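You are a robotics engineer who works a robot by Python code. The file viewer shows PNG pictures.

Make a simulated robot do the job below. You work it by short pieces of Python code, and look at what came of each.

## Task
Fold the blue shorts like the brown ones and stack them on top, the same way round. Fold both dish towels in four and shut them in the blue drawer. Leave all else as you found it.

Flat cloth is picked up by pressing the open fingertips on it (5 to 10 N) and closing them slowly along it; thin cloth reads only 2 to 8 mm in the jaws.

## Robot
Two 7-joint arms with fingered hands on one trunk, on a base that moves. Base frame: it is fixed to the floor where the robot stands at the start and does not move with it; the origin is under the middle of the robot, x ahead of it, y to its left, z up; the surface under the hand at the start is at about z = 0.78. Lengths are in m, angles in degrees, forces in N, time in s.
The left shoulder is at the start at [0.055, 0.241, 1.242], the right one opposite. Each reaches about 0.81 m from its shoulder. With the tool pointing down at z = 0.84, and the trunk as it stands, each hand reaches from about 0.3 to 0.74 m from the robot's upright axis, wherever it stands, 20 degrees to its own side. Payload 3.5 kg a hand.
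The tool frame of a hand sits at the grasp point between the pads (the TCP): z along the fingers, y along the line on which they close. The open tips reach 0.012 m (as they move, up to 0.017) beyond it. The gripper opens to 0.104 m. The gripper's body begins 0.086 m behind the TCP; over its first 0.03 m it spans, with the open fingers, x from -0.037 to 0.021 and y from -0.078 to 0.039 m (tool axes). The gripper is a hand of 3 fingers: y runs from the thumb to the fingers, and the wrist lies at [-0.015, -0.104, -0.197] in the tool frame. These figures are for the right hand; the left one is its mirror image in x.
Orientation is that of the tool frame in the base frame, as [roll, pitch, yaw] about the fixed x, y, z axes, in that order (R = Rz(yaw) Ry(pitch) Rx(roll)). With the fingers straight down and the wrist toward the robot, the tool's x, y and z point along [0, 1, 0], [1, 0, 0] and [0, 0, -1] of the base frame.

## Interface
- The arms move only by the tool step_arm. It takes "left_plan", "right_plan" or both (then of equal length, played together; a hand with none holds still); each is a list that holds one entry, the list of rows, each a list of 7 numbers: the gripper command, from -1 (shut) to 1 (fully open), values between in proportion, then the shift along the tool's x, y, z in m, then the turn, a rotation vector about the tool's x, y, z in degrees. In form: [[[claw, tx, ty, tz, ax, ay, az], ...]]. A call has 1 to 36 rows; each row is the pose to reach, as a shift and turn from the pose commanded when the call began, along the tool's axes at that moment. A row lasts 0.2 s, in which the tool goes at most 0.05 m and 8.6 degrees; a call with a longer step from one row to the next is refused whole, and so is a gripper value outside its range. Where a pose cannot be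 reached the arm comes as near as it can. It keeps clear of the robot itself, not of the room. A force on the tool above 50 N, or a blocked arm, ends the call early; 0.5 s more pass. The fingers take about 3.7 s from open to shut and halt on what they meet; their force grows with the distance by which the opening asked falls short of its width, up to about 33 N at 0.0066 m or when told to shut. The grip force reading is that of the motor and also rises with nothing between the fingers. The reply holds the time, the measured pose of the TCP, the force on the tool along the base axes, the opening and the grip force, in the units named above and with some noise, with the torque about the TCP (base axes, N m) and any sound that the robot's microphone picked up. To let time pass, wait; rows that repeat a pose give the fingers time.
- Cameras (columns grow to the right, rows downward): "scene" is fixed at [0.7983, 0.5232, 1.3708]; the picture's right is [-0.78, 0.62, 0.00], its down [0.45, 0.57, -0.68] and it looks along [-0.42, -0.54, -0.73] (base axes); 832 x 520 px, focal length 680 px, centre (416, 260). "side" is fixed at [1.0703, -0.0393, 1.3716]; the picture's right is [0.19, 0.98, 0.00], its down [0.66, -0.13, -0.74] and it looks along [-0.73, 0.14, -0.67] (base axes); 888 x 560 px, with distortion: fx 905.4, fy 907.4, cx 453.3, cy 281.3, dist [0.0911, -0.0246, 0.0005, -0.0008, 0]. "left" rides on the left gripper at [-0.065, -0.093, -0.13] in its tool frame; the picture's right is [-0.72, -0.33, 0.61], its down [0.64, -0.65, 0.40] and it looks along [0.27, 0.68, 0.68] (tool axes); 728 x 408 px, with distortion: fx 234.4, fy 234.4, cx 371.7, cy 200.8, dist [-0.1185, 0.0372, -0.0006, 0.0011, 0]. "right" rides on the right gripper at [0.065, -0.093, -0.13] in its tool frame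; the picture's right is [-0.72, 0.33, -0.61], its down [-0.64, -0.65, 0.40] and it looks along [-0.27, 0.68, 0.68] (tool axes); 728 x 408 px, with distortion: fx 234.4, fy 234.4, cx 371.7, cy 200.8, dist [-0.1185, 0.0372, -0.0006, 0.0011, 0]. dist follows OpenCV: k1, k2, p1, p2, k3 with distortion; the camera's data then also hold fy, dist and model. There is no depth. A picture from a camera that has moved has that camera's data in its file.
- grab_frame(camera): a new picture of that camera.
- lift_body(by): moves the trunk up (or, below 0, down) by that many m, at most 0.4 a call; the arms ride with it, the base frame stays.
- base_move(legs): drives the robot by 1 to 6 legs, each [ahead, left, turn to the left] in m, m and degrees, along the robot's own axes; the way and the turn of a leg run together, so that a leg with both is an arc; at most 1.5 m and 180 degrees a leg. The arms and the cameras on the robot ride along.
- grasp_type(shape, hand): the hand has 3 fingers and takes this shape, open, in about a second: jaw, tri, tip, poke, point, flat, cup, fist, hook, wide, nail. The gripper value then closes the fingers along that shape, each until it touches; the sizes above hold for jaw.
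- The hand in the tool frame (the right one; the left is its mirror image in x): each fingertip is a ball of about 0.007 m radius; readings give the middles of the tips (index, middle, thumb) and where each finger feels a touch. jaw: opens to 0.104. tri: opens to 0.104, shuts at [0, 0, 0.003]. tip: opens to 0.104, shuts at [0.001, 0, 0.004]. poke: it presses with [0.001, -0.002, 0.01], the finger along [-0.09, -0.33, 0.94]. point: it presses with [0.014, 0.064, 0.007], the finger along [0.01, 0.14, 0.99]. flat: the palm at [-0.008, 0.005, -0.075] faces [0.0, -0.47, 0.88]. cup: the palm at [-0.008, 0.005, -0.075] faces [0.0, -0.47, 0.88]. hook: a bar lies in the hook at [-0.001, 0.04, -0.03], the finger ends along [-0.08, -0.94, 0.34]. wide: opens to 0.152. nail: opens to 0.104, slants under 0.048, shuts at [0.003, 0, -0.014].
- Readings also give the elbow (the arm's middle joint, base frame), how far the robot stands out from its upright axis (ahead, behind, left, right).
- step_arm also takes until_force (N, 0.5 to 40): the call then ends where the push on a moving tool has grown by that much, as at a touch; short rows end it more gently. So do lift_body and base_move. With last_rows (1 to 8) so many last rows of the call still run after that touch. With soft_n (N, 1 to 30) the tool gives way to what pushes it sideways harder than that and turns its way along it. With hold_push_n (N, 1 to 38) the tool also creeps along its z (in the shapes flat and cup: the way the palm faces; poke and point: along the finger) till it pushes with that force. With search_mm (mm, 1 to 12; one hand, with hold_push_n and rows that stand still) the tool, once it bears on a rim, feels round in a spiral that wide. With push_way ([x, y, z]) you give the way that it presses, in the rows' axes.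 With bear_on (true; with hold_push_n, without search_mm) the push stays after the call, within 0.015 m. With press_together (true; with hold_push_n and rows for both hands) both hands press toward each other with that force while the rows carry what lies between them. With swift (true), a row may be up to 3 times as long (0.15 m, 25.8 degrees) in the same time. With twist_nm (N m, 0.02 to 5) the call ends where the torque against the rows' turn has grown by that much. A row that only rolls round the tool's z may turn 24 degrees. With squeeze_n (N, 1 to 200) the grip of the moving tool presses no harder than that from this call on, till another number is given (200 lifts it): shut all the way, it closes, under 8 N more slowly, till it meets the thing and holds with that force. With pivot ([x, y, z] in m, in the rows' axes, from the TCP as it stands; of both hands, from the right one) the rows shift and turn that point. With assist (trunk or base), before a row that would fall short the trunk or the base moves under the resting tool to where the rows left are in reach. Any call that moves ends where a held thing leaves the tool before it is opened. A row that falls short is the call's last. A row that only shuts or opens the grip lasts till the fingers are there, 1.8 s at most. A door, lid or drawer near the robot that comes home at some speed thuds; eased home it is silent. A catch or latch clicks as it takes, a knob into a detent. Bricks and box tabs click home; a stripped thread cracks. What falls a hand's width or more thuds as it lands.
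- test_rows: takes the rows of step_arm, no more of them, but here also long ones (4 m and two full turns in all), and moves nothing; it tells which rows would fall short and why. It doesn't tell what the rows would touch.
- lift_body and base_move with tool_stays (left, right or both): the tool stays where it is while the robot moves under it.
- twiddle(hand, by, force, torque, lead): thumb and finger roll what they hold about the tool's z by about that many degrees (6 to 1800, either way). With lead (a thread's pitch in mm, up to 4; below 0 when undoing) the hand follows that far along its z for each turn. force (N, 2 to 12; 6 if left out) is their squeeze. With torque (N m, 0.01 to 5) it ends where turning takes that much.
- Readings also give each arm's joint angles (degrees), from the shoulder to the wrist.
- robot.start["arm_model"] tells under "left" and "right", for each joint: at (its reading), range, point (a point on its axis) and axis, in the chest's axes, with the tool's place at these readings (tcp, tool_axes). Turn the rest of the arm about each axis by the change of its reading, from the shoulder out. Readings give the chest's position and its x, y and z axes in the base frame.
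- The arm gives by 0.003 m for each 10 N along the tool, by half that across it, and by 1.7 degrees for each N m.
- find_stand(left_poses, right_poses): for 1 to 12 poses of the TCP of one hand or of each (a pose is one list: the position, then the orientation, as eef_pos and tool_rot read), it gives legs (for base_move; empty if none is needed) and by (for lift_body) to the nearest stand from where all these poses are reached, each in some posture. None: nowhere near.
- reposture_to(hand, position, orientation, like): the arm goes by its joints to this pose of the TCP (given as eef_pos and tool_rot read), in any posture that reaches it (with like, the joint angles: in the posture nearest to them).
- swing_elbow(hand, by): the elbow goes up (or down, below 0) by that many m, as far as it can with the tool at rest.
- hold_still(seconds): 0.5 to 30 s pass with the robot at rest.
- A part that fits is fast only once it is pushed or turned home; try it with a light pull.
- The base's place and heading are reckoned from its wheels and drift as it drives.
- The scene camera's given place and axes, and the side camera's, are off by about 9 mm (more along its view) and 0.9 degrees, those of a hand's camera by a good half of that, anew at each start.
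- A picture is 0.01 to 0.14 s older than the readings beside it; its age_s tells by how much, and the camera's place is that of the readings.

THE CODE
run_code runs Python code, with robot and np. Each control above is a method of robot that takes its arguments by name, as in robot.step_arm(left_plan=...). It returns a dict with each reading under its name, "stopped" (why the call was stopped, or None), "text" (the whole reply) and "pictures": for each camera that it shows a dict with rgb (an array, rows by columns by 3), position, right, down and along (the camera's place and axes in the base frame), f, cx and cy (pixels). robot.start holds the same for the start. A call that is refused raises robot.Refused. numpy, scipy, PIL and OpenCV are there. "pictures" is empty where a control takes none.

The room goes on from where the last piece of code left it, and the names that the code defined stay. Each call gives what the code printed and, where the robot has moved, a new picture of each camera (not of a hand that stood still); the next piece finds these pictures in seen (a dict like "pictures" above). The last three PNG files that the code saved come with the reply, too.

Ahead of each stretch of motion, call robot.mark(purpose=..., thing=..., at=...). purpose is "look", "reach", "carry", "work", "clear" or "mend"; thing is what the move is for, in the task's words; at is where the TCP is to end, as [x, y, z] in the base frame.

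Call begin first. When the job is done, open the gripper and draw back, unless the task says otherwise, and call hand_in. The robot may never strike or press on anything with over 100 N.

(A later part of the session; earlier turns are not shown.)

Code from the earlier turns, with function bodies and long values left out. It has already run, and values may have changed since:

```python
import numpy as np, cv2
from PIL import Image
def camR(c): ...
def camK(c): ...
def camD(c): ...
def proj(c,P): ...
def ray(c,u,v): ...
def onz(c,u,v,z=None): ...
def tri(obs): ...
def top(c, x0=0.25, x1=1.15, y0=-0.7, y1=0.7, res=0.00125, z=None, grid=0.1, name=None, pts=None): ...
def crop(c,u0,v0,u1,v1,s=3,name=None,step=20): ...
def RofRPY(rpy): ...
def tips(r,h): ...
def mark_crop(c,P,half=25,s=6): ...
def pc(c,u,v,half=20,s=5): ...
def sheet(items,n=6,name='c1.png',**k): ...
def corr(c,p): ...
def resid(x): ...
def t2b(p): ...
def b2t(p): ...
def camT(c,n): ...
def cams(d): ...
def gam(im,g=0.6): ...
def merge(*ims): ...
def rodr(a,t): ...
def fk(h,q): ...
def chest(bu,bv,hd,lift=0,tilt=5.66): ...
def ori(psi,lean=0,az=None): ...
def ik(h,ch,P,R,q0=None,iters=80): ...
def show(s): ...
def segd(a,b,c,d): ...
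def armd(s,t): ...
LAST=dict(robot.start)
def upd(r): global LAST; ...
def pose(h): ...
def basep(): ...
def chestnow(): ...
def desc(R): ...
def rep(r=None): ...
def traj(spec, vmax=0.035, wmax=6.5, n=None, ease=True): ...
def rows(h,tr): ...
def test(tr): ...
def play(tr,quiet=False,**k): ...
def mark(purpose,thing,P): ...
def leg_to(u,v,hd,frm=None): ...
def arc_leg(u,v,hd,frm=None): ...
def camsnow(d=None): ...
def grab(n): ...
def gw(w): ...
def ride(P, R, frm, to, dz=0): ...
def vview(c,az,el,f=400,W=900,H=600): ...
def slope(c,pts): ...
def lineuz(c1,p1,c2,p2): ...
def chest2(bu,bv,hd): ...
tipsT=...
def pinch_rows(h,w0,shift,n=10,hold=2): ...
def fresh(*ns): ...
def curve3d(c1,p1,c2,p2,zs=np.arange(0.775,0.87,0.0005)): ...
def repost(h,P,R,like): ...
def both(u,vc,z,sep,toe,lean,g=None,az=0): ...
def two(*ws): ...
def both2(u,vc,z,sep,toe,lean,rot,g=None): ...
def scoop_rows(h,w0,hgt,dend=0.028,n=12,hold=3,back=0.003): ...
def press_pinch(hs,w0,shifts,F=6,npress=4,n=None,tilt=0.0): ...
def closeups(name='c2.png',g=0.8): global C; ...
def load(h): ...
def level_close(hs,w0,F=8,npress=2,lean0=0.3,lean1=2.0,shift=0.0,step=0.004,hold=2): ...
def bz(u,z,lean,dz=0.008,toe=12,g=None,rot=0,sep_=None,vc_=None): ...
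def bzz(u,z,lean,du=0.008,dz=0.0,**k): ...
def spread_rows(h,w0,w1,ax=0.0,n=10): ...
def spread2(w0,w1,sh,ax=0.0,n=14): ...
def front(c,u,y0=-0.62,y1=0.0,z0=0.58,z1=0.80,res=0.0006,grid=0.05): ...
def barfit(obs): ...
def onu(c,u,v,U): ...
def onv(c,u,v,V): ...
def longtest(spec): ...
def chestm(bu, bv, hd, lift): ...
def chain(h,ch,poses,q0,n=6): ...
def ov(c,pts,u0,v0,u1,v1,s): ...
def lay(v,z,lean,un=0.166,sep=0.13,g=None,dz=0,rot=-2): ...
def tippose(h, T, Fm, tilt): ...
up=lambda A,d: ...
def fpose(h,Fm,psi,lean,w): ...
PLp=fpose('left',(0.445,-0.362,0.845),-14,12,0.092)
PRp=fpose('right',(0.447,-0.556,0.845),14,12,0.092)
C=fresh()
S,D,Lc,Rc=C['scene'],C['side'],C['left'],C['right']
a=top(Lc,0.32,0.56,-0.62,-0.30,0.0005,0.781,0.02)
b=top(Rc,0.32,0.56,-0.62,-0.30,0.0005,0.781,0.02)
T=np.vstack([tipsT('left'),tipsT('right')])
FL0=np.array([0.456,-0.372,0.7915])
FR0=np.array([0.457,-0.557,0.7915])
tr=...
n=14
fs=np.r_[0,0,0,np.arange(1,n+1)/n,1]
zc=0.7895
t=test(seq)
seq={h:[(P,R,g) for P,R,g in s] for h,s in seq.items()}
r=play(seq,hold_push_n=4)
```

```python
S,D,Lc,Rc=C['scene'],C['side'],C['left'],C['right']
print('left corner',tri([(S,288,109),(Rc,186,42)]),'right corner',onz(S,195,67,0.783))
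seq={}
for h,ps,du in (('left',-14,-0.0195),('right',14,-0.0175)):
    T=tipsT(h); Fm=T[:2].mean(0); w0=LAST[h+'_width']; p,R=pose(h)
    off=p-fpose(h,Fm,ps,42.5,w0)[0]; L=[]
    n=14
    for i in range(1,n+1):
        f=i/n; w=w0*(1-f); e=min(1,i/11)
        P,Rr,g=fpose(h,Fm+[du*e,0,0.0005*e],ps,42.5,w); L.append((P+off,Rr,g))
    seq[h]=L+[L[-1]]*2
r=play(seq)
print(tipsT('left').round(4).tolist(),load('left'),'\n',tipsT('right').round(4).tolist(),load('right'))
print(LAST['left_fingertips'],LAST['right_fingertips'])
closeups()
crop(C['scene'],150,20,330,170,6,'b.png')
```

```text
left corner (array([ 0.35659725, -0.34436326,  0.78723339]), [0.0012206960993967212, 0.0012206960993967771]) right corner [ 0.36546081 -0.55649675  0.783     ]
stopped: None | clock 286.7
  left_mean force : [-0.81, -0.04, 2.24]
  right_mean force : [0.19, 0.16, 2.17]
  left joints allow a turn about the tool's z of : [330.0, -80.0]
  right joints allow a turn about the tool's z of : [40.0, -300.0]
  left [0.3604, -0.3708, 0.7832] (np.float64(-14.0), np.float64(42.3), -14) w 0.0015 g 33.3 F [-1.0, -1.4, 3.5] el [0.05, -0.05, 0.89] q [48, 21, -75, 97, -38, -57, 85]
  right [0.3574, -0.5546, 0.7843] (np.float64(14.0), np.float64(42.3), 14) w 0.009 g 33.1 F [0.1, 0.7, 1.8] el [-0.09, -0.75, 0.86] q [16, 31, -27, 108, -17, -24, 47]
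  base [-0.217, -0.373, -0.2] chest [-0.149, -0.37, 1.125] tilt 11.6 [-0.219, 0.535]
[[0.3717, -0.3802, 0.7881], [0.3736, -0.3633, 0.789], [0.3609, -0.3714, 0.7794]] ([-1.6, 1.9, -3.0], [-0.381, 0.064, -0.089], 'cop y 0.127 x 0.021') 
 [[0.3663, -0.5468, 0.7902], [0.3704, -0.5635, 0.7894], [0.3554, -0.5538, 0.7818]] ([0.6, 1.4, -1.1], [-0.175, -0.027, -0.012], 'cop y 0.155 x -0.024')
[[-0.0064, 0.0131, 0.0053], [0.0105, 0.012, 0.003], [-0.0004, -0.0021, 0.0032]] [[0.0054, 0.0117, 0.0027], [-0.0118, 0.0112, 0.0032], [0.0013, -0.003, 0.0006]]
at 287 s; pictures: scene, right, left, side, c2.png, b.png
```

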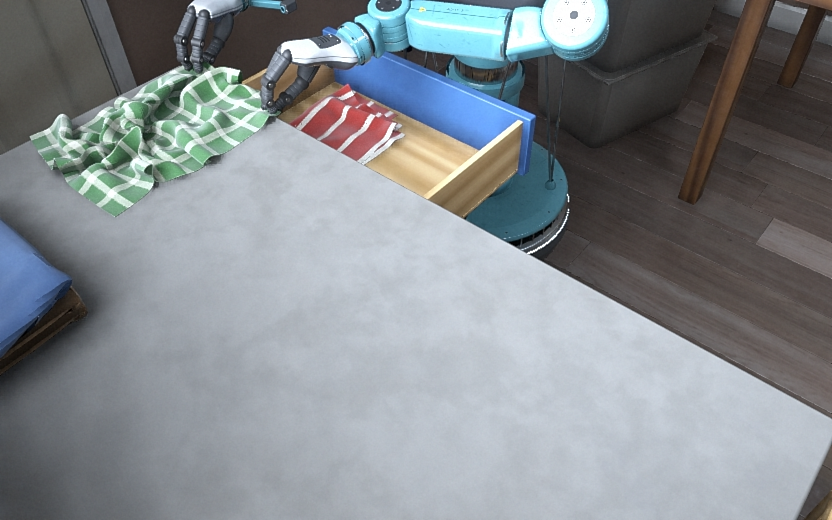

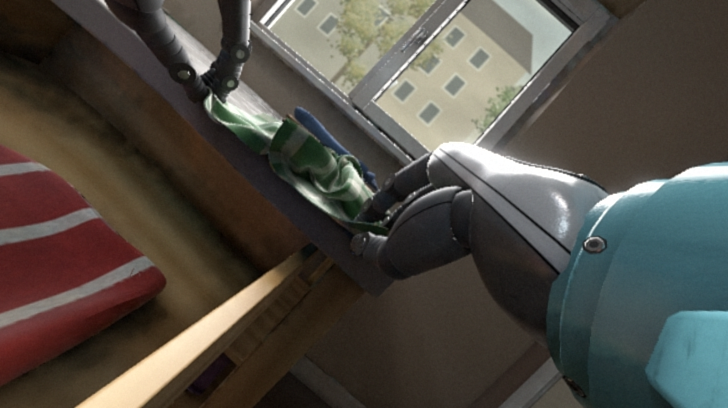

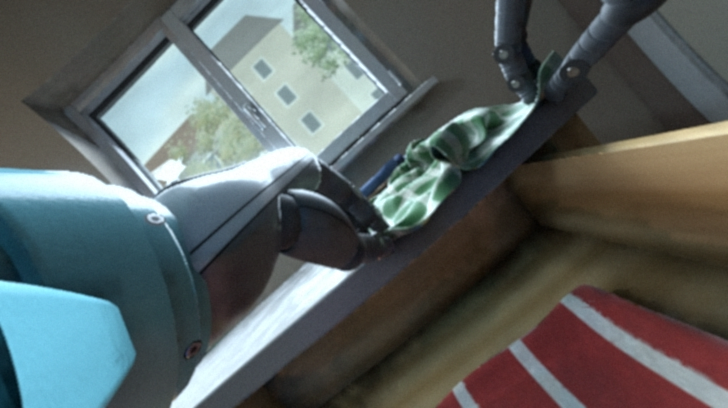

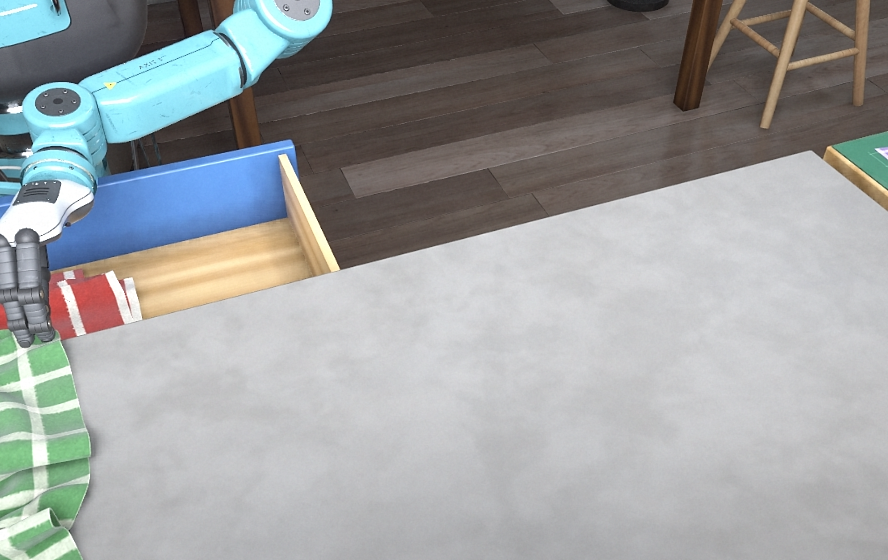

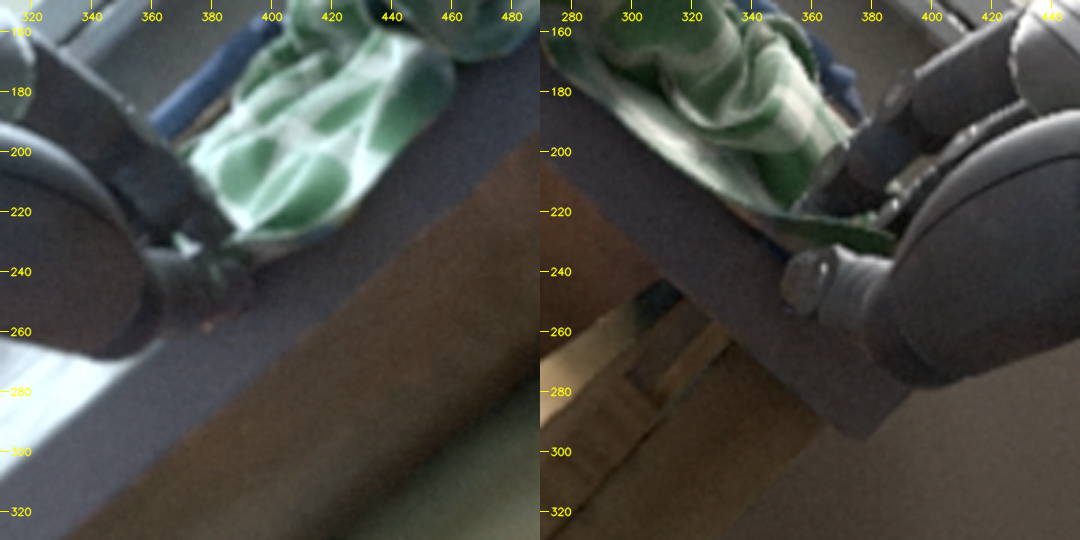

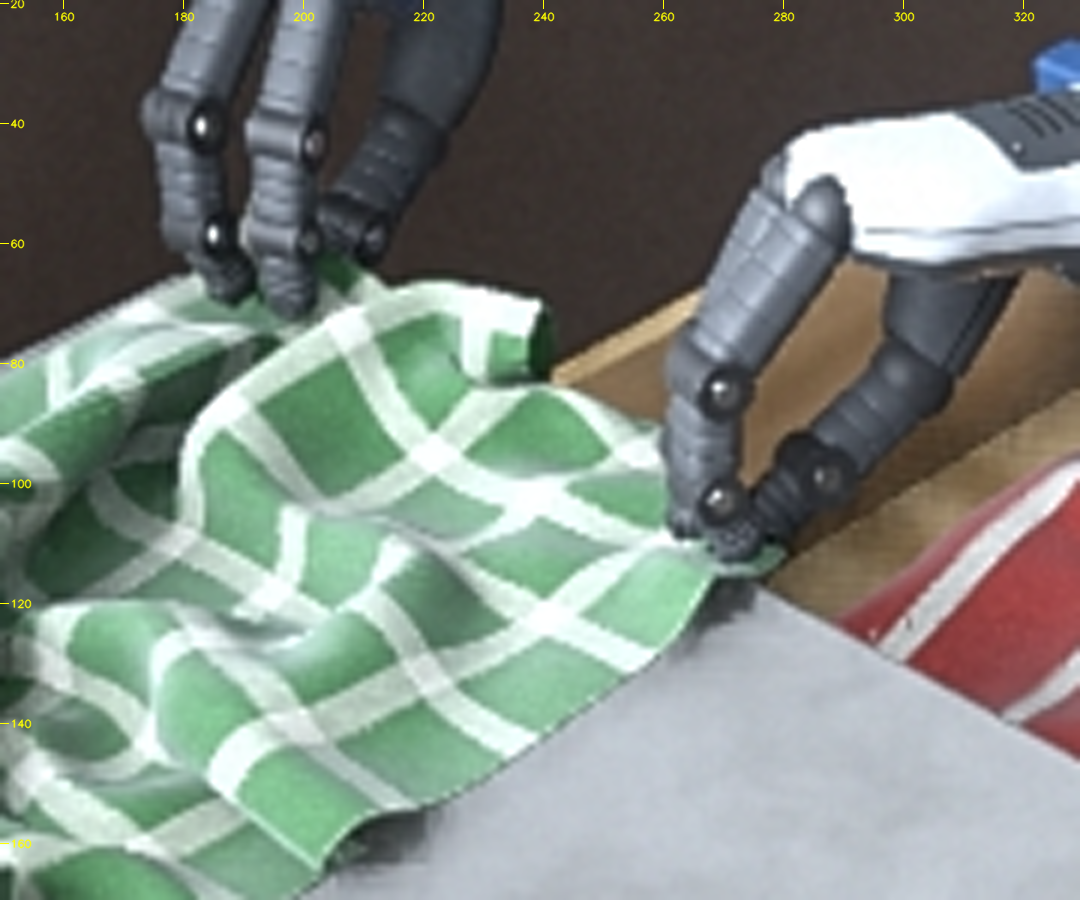

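```python
S,D,Lc,Rc=C['scene'],C['side'],C['left'],C['right']
Image.fromarray(gam(crop(Rc,150,40,290,170,8,None,10),0.55)).save('a.png')
Image.fromarray(gam(crop(Lc,330,180,430,280,10,None,10),0.5)).save('b.png')
Image.fromarray(np.hstack([gam(crop(S,245,80,305,140,12,None,10),0.7),gam(crop(D,10,305,70,365,12,None,10),0.8)])).save('c.png')
print({k:v for k,v in LAST.items() if 'touch' in k})
```

```text
{'left_touch': [None, None, [-0.0007, -0.0535, 0.01]], 'right_touch': [[0.0061, 0.0049, 0.0003], [-0.0143, 0.0051, 0.0005], [-0.0001, -0.0056, -0.0003]]}
at 287 s; pictures: a.png, b.png, c.png
```

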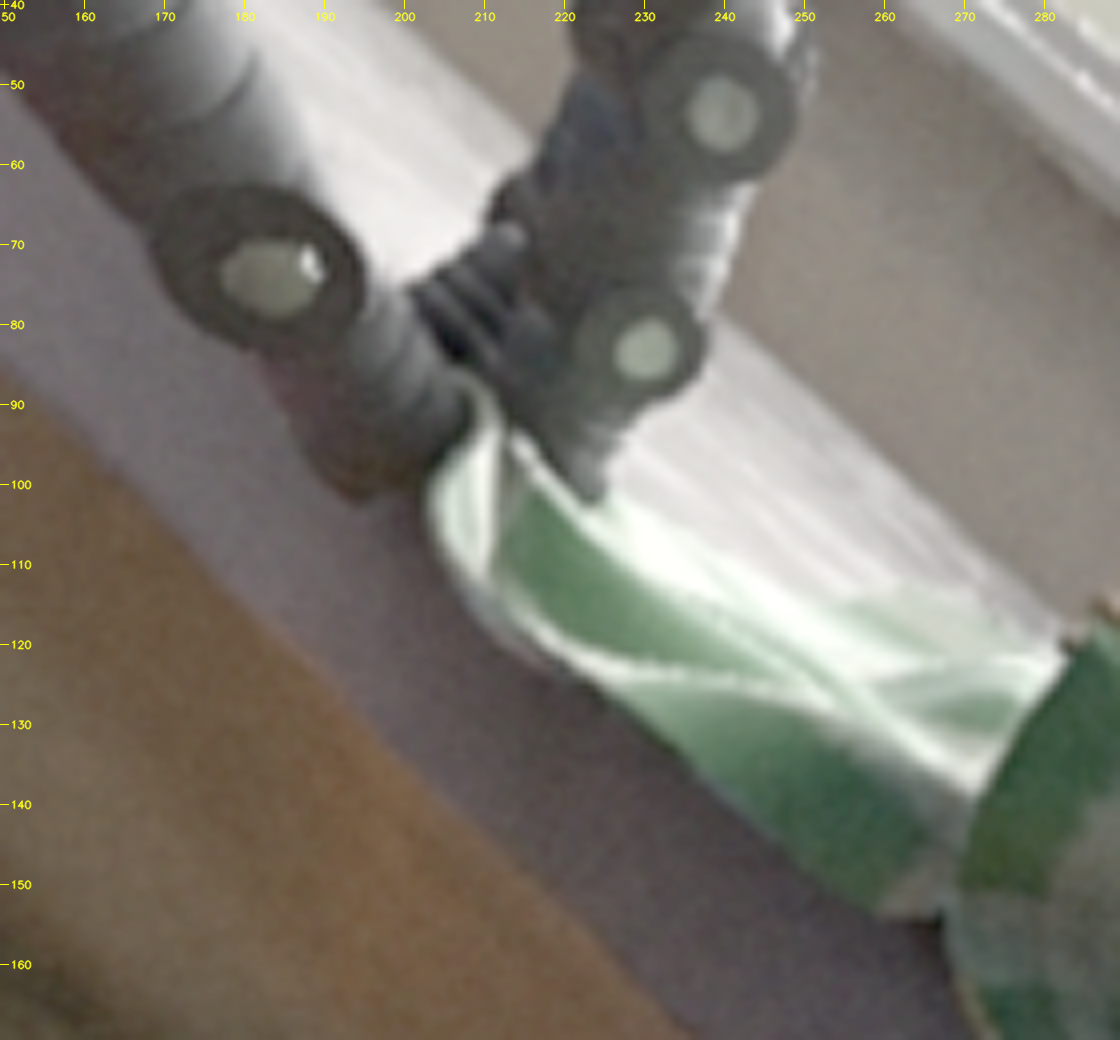

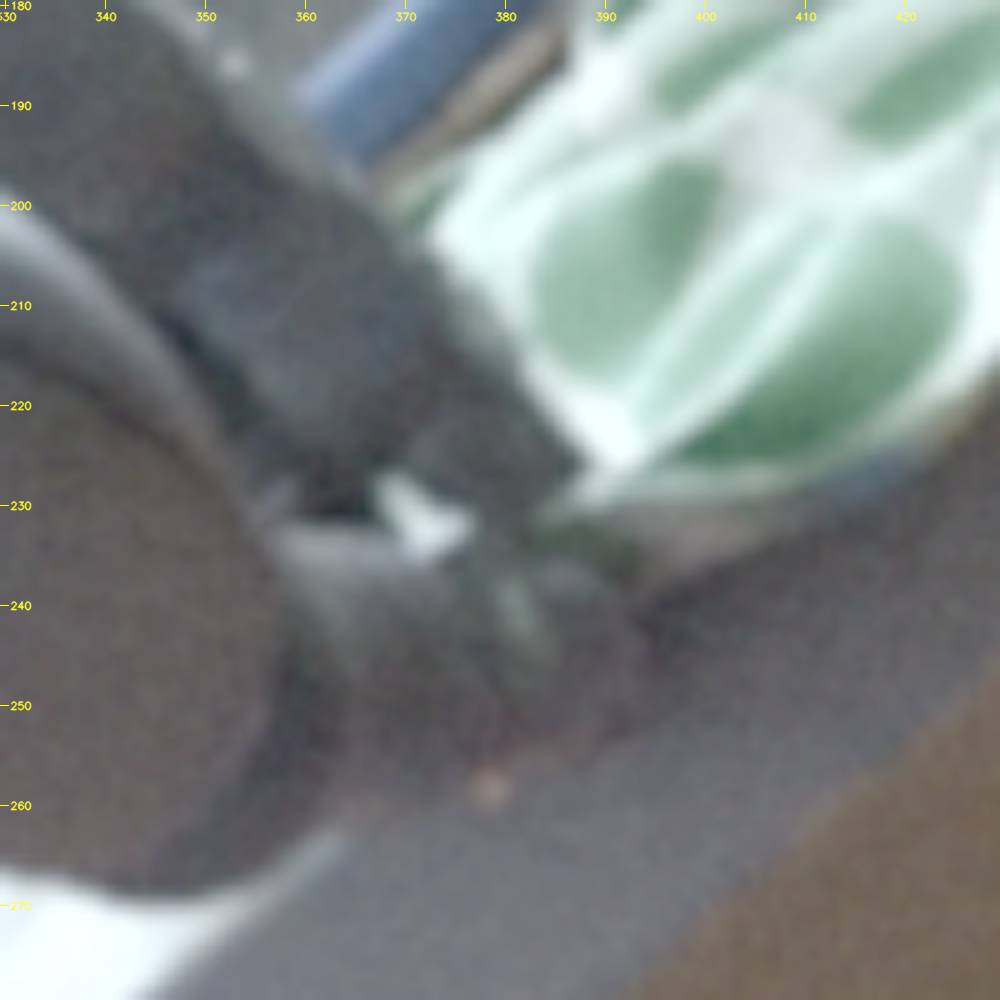

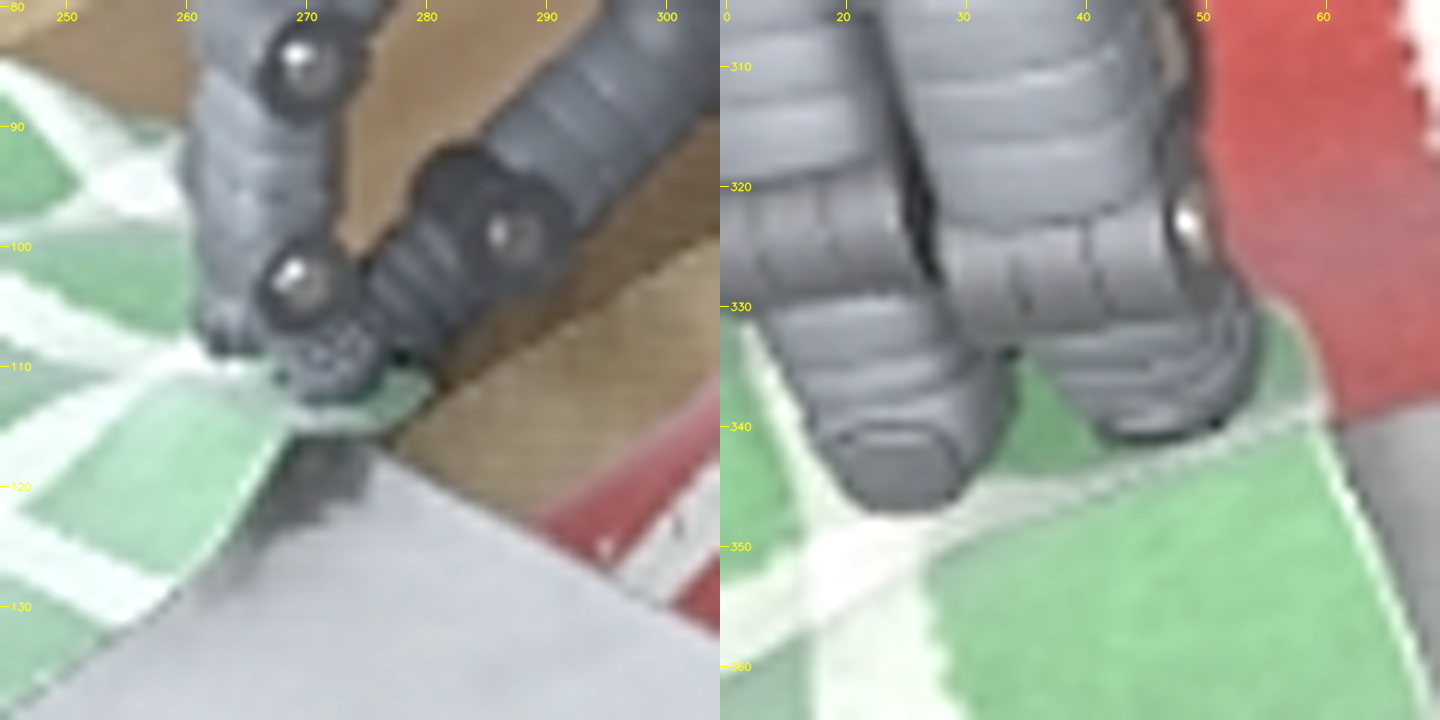

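```python
pl,Rl=pose('left'); pr,Rr=pose('right')
mark('work','green dish towel',(0.42,-0.59,1.1))
r=play(traj({'left':[(pl+[-0.003,0,0.032],None,-1)],'right':[(pr+[-0.003,0,0.032],None,-1)]},vmax=0.009))
C=fresh(); S,D,Lc,Rc=C['scene'],C['side'],C['left'],C['right']
Image.fromarray(gam(crop(Rc,150,40,290,190,7,None,10),0.6)).save('a.png')
Image.fromarray(gam(crop(Lc,330,180,450,300,8,None,10),0.55)).save('b.png')
Image.fromarray(np.hstack([gam(crop(S,230,60,310,140,9,None,10),0.7),gam(crop(D,0,290,80,370,9,None,10),0.8)])).save('c.png')
```

```text
stopped: None | clock 288.2
  left joints allow a turn about the tool's z of : [340.0, -90.0]
  right joints allow a turn about the tool's z of : [50.0, -300.0]
  left [0.3578, -0.3705, 0.8126] (np.float64(-14.1), np.float64(42.1), -14) w 0.0003 g 33.2 F [-0.3, -0.8, -1.4] el [0.06, -0.04, 0.9] q [50, 22, -75, 103, -33, -60, 81]
  right [0.3553, -0.5548, 0.8149] (np.float64(14.0), np.float64(42.1), 14) w 0.0075 g 32.6 F [-0.2, -0.5, -1.1] el [-0.08, -0.77, 0.87] q [17, 34, -28, 113, -13, -30, 46]
  base [-0.217, -0.373, -0.2] chest [-0.149, -0.37, 1.125] tilt 11.6 [-0.219, 0.535]
at 288 s; pictures: scene, right, left, side, a.png, b.png, c.png
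```

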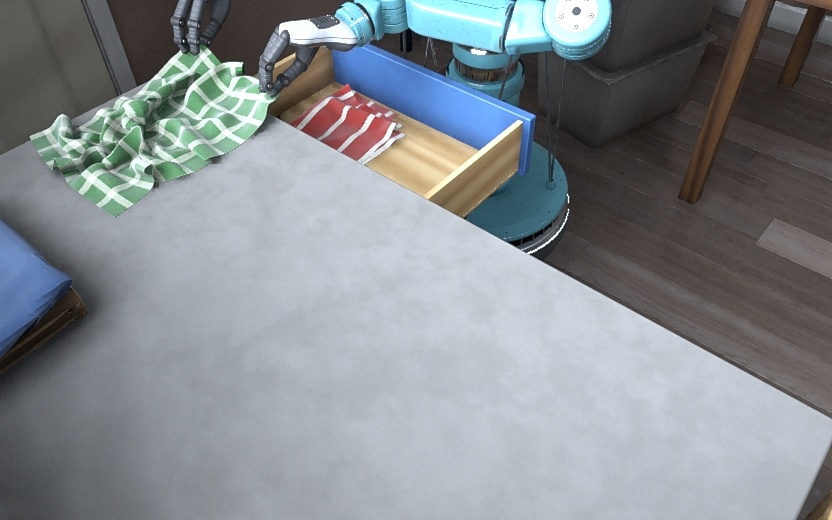

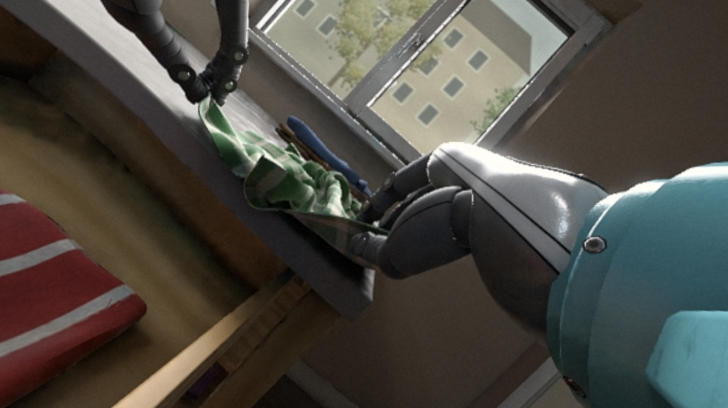

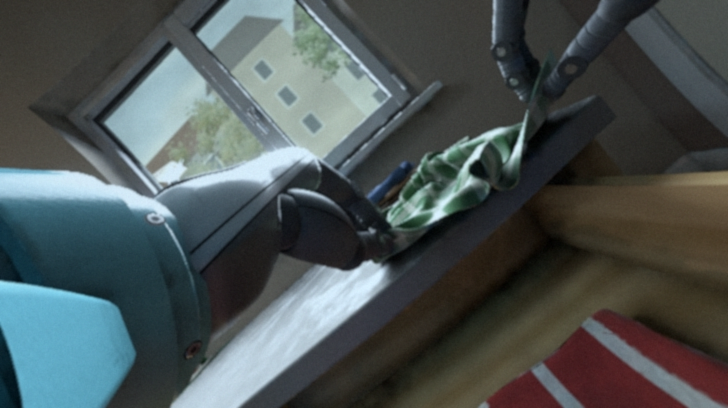

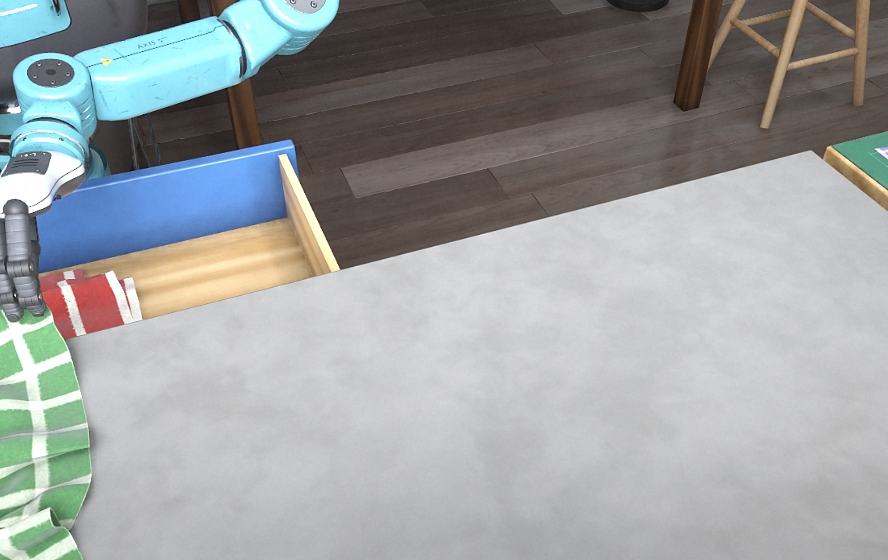

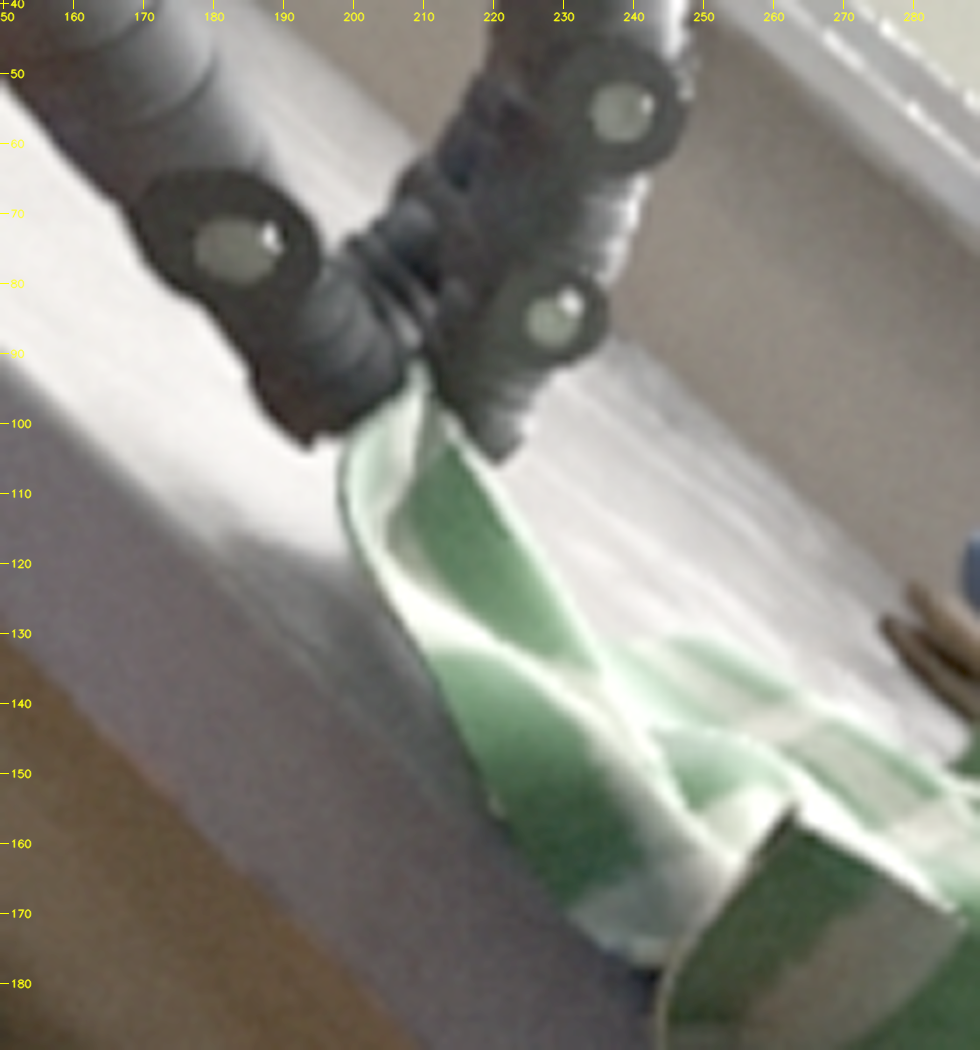

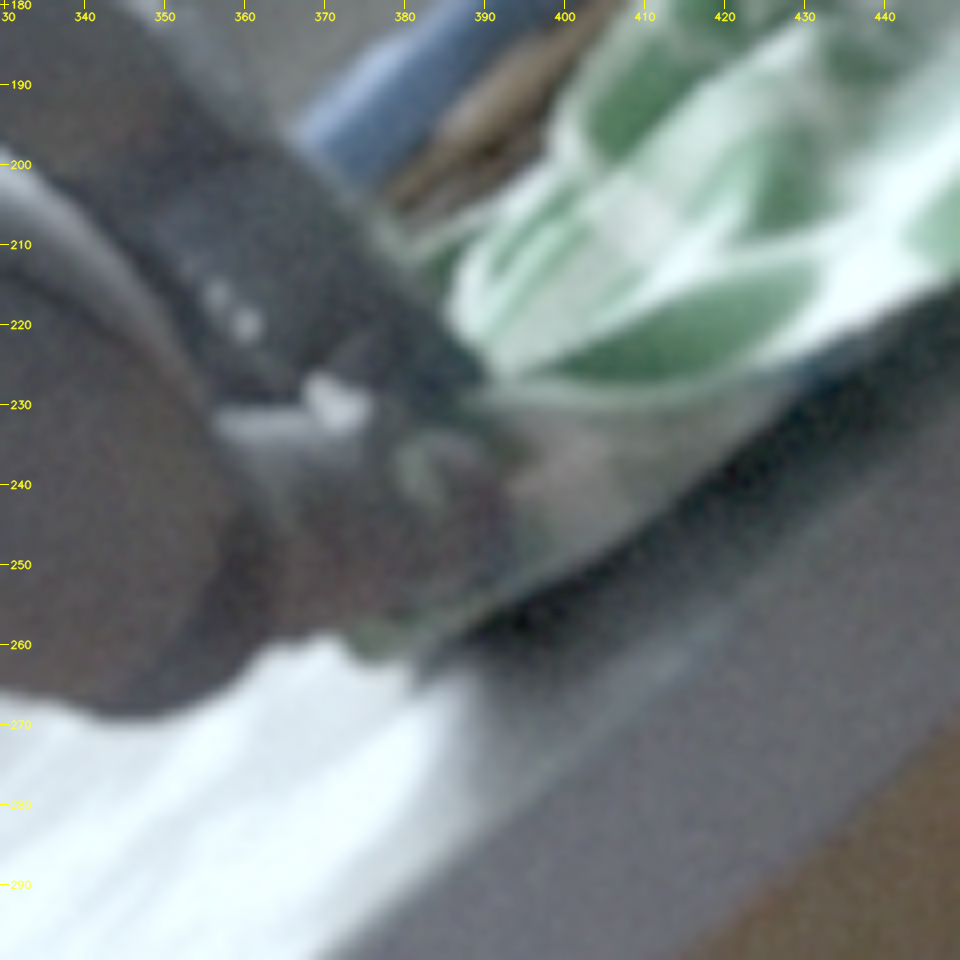

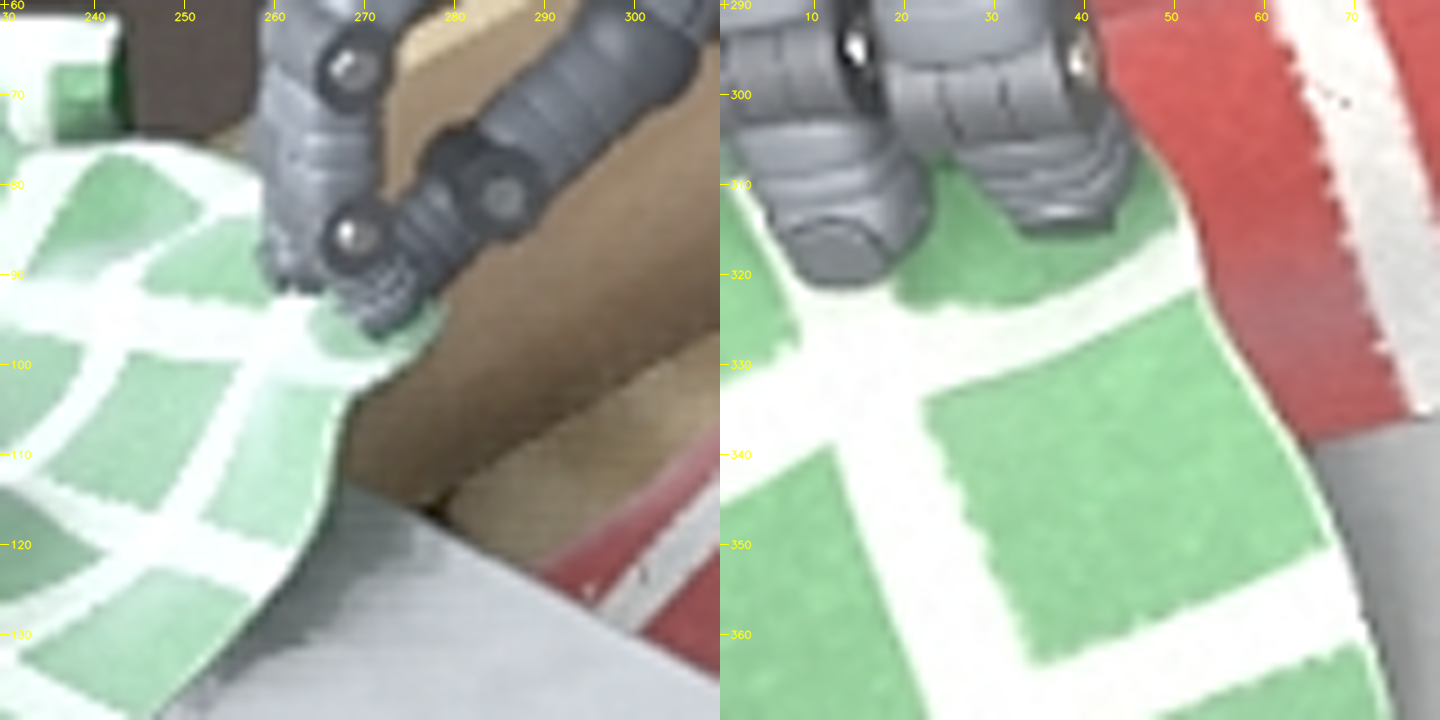

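```python
W=[both2(0.375,-0.455,0.88,0.205,13,41,0,-1),both2(0.41,-0.43,0.98,0.24,10,38,0,-1)]
tr=traj(two(*W),vmax=0.022); t=test(tr)
if 'every row' in t['text']: r=play(tr)
C=fresh(); S,D,Lc,Rc=C['scene'],C['side'],C['left'],C['right']
Image.fromarray(gam(crop(Rc,130,20,330,260,4,None,10),0.6)).save('a.png')
Image.fromarray(gam(crop(Lc,330,180,450,300,8,None,10),0.55)).save('b.png')
```

```text
11 rows: every row is in reach
left fingertips at the last pose, as now bent (base frame): [[0.475, -0.234, 0.984], [0.469, -0.217, 0.986], [0.463, -0.229, 0.979]]
right fingertips at the last pose, as now bent (base frame): [[0.517, -0.451, 0.984], [0.523, -0.47, 0.985], [0.506, -0.462, 0.978]]
stopped: None | clock 291.0
  left joints allow a turn about the tool's z of : [230.0, -100.0]
  right joints allow a turn about the tool's z of : [120.0, -230.0]
  left [0.4105, -0.3099, 0.9809] (np.float64(-9.9), np.float64(38.2), 0) w 0.0003 g 32.8 F [-0.3, -1.3, -1.5] el [0.12, -0.03, 0.98] q [69, 24, -61, 112, -2, -78, 56]
  right [0.4103, -0.551, 0.9805] (np.float64(10.1), np.float64(38.1), 0) w 0.0075 g 33.3 F [0.2, -0.4, -1.2] el [0.05, -0.76, 0.92] q [49, 32, -32, 119, 7, -67, 34]
  base [-0.217, -0.373, -0.2] chest [-0.149, -0.37, 1.124] tilt 11.6 [-0.219, 0.535]
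at 291 s; pictures: scene, right, left, side, a.png, b.png
```

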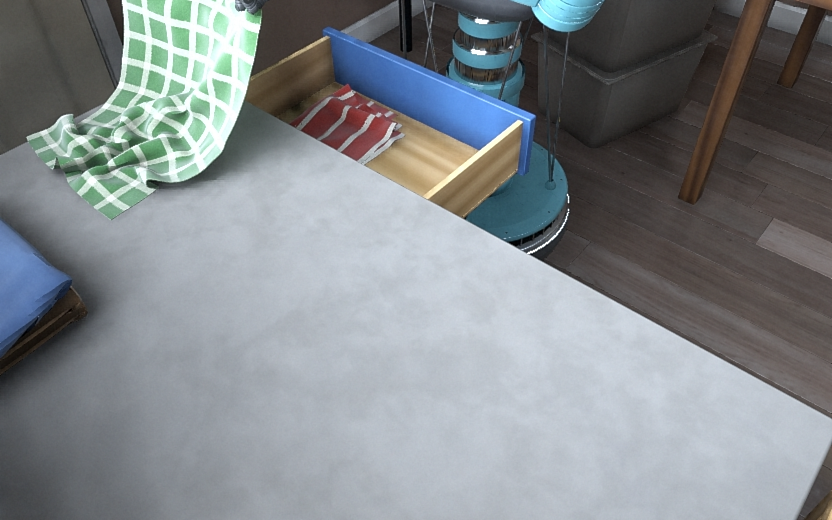

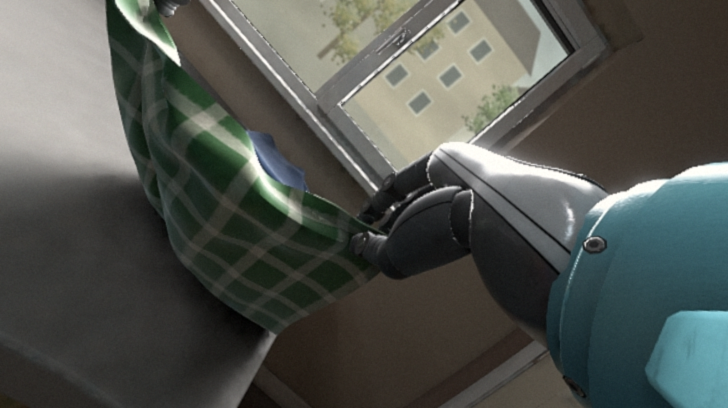

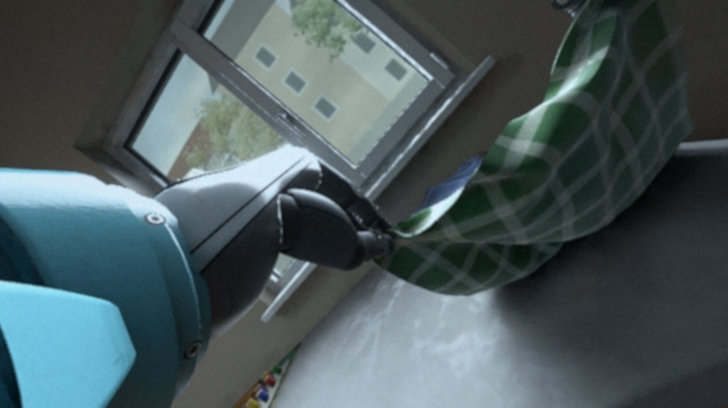

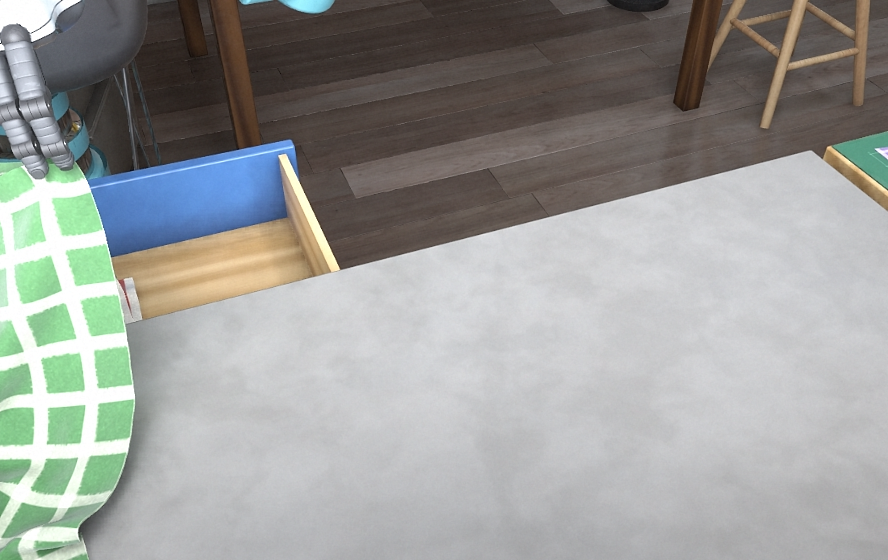

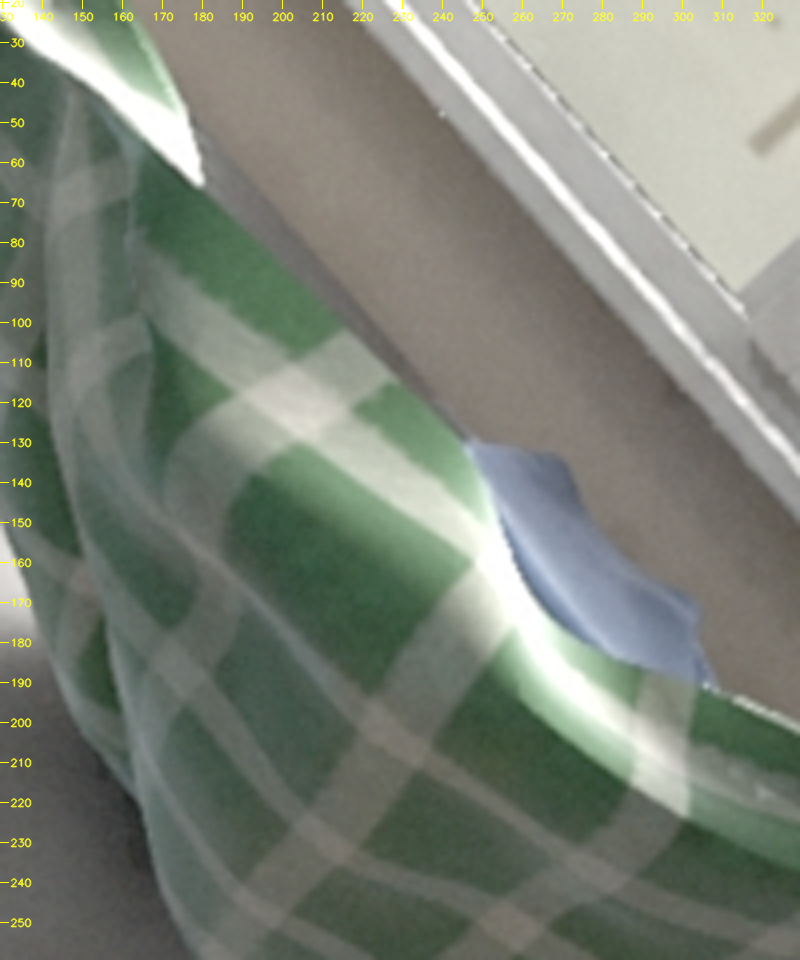

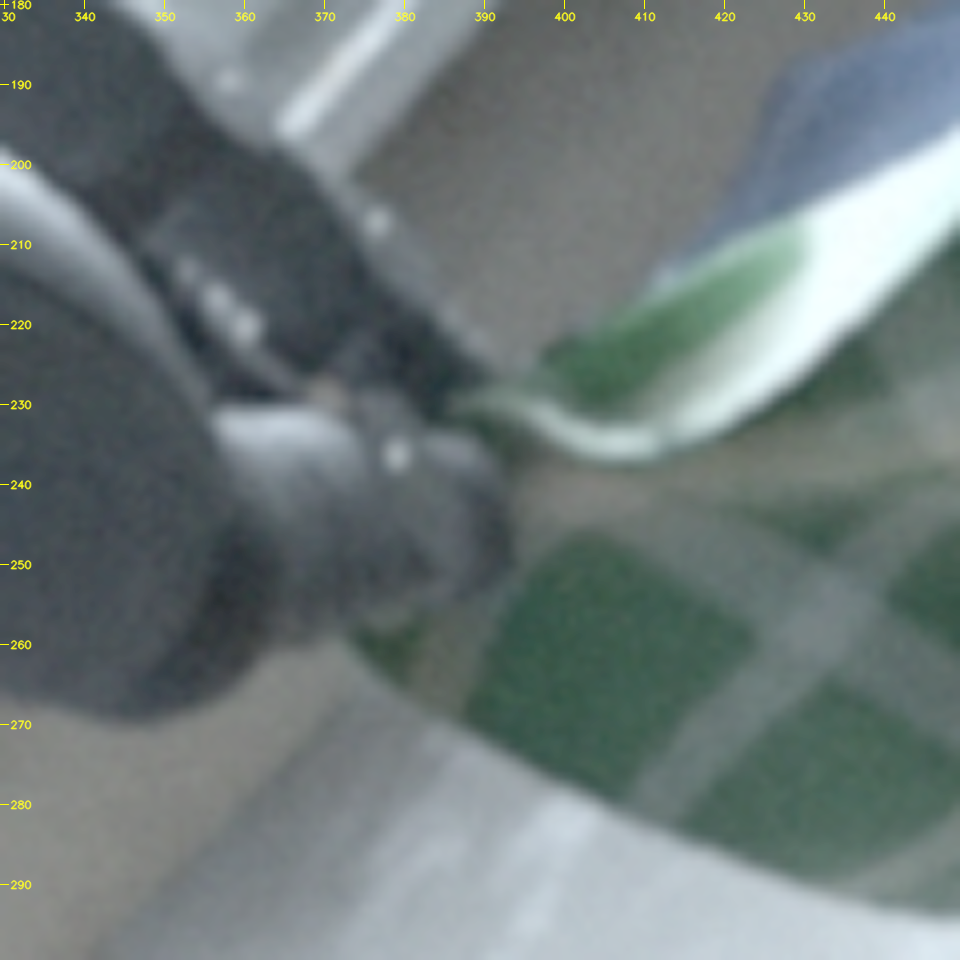

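```python
CA=C
W=[both2(0.44,-0.405,1.09,0.256,8,34,0,-1)]
tr=traj(two(*W),vmax=0.022); t=test(tr)
if 'every row' in t['text']:
    r=play(tr)
    if not r['stopped']:
        r=upd(robot.lift_body(by=0.135)); rep(r)
C=fresh(); S,D,Lc,Rc=C['scene'],C['side'],C['left'],C['right']
Image.fromarray(gam(crop(Lc,330,180,450,300,8,None,10),0.55)).save('b.png')
```

```text
7 rows: every row is in reach
left fingertips at the last pose, as now bent (base frame): [[0.499, -0.195, 1.092], [0.492, -0.179, 1.094], [0.486, -0.191, 1.088]]
right fingertips at the last pose, as now bent (base frame): [[0.543, -0.428, 1.093], [0.549, -0.448, 1.093], [0.532, -0.439, 1.088]]
stopped: None | clock 293.0
  left joints allow a turn about the tool's z of : [140.0, -90.0]
  right joints allow a turn about the tool's z of : [100.0, -150.0]
  left [0.4411, -0.2767, 1.0901] (np.float64(-8.0), np.float64(33.7), 0) w 0.0003 g 33.2 F [-0.6, -0.7, -1.5] el [0.15, -0.03, 1.05] q [83, 24, -51, 105, 18, -83, 46]
  right [0.4404, -0.5329, 1.09] (np.float64(7.9), np.float64(33.8), 0) w 0.0075 g 33.5 F [0.1, -0.3, -1.2] el [0.12, -0.71, 1.0] q [71, 23, -31, 108, 17, -83, 28]
  base [-0.217, -0.373, -0.2] chest [-0.149, -0.37, 1.126] tilt 11.6 [-0.219, 0.535]
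stopped: None | clock 295.5
  left [0.4417, -0.2774, 1.223] (np.float64(-8.1), np.float64(33.4), 0) w 0.0003 g 32.9 F [-0.5, -0.1, -1.1] el [0.11, -0.1, 1.14] q [68, 10, -33, 94, 8, -80, 27]
  right [0.4414, -0.5338, 1.2233] (np.float64(7.9), np.float64(33.8), 0) w 0.0075 g 33.4 F [0.1, -0.2, -1.2] el [0.09, -0.67, 1.12] q [63, 14, -24, 97, 12, -78, 18]
  base [-0.217, -0.373, -0.2] chest [-0.189, -0.37, 1.259] tilt 5.1 [-0.354, 0.4]
at 298 s; pictures: scene, right, left, side, b.png
```

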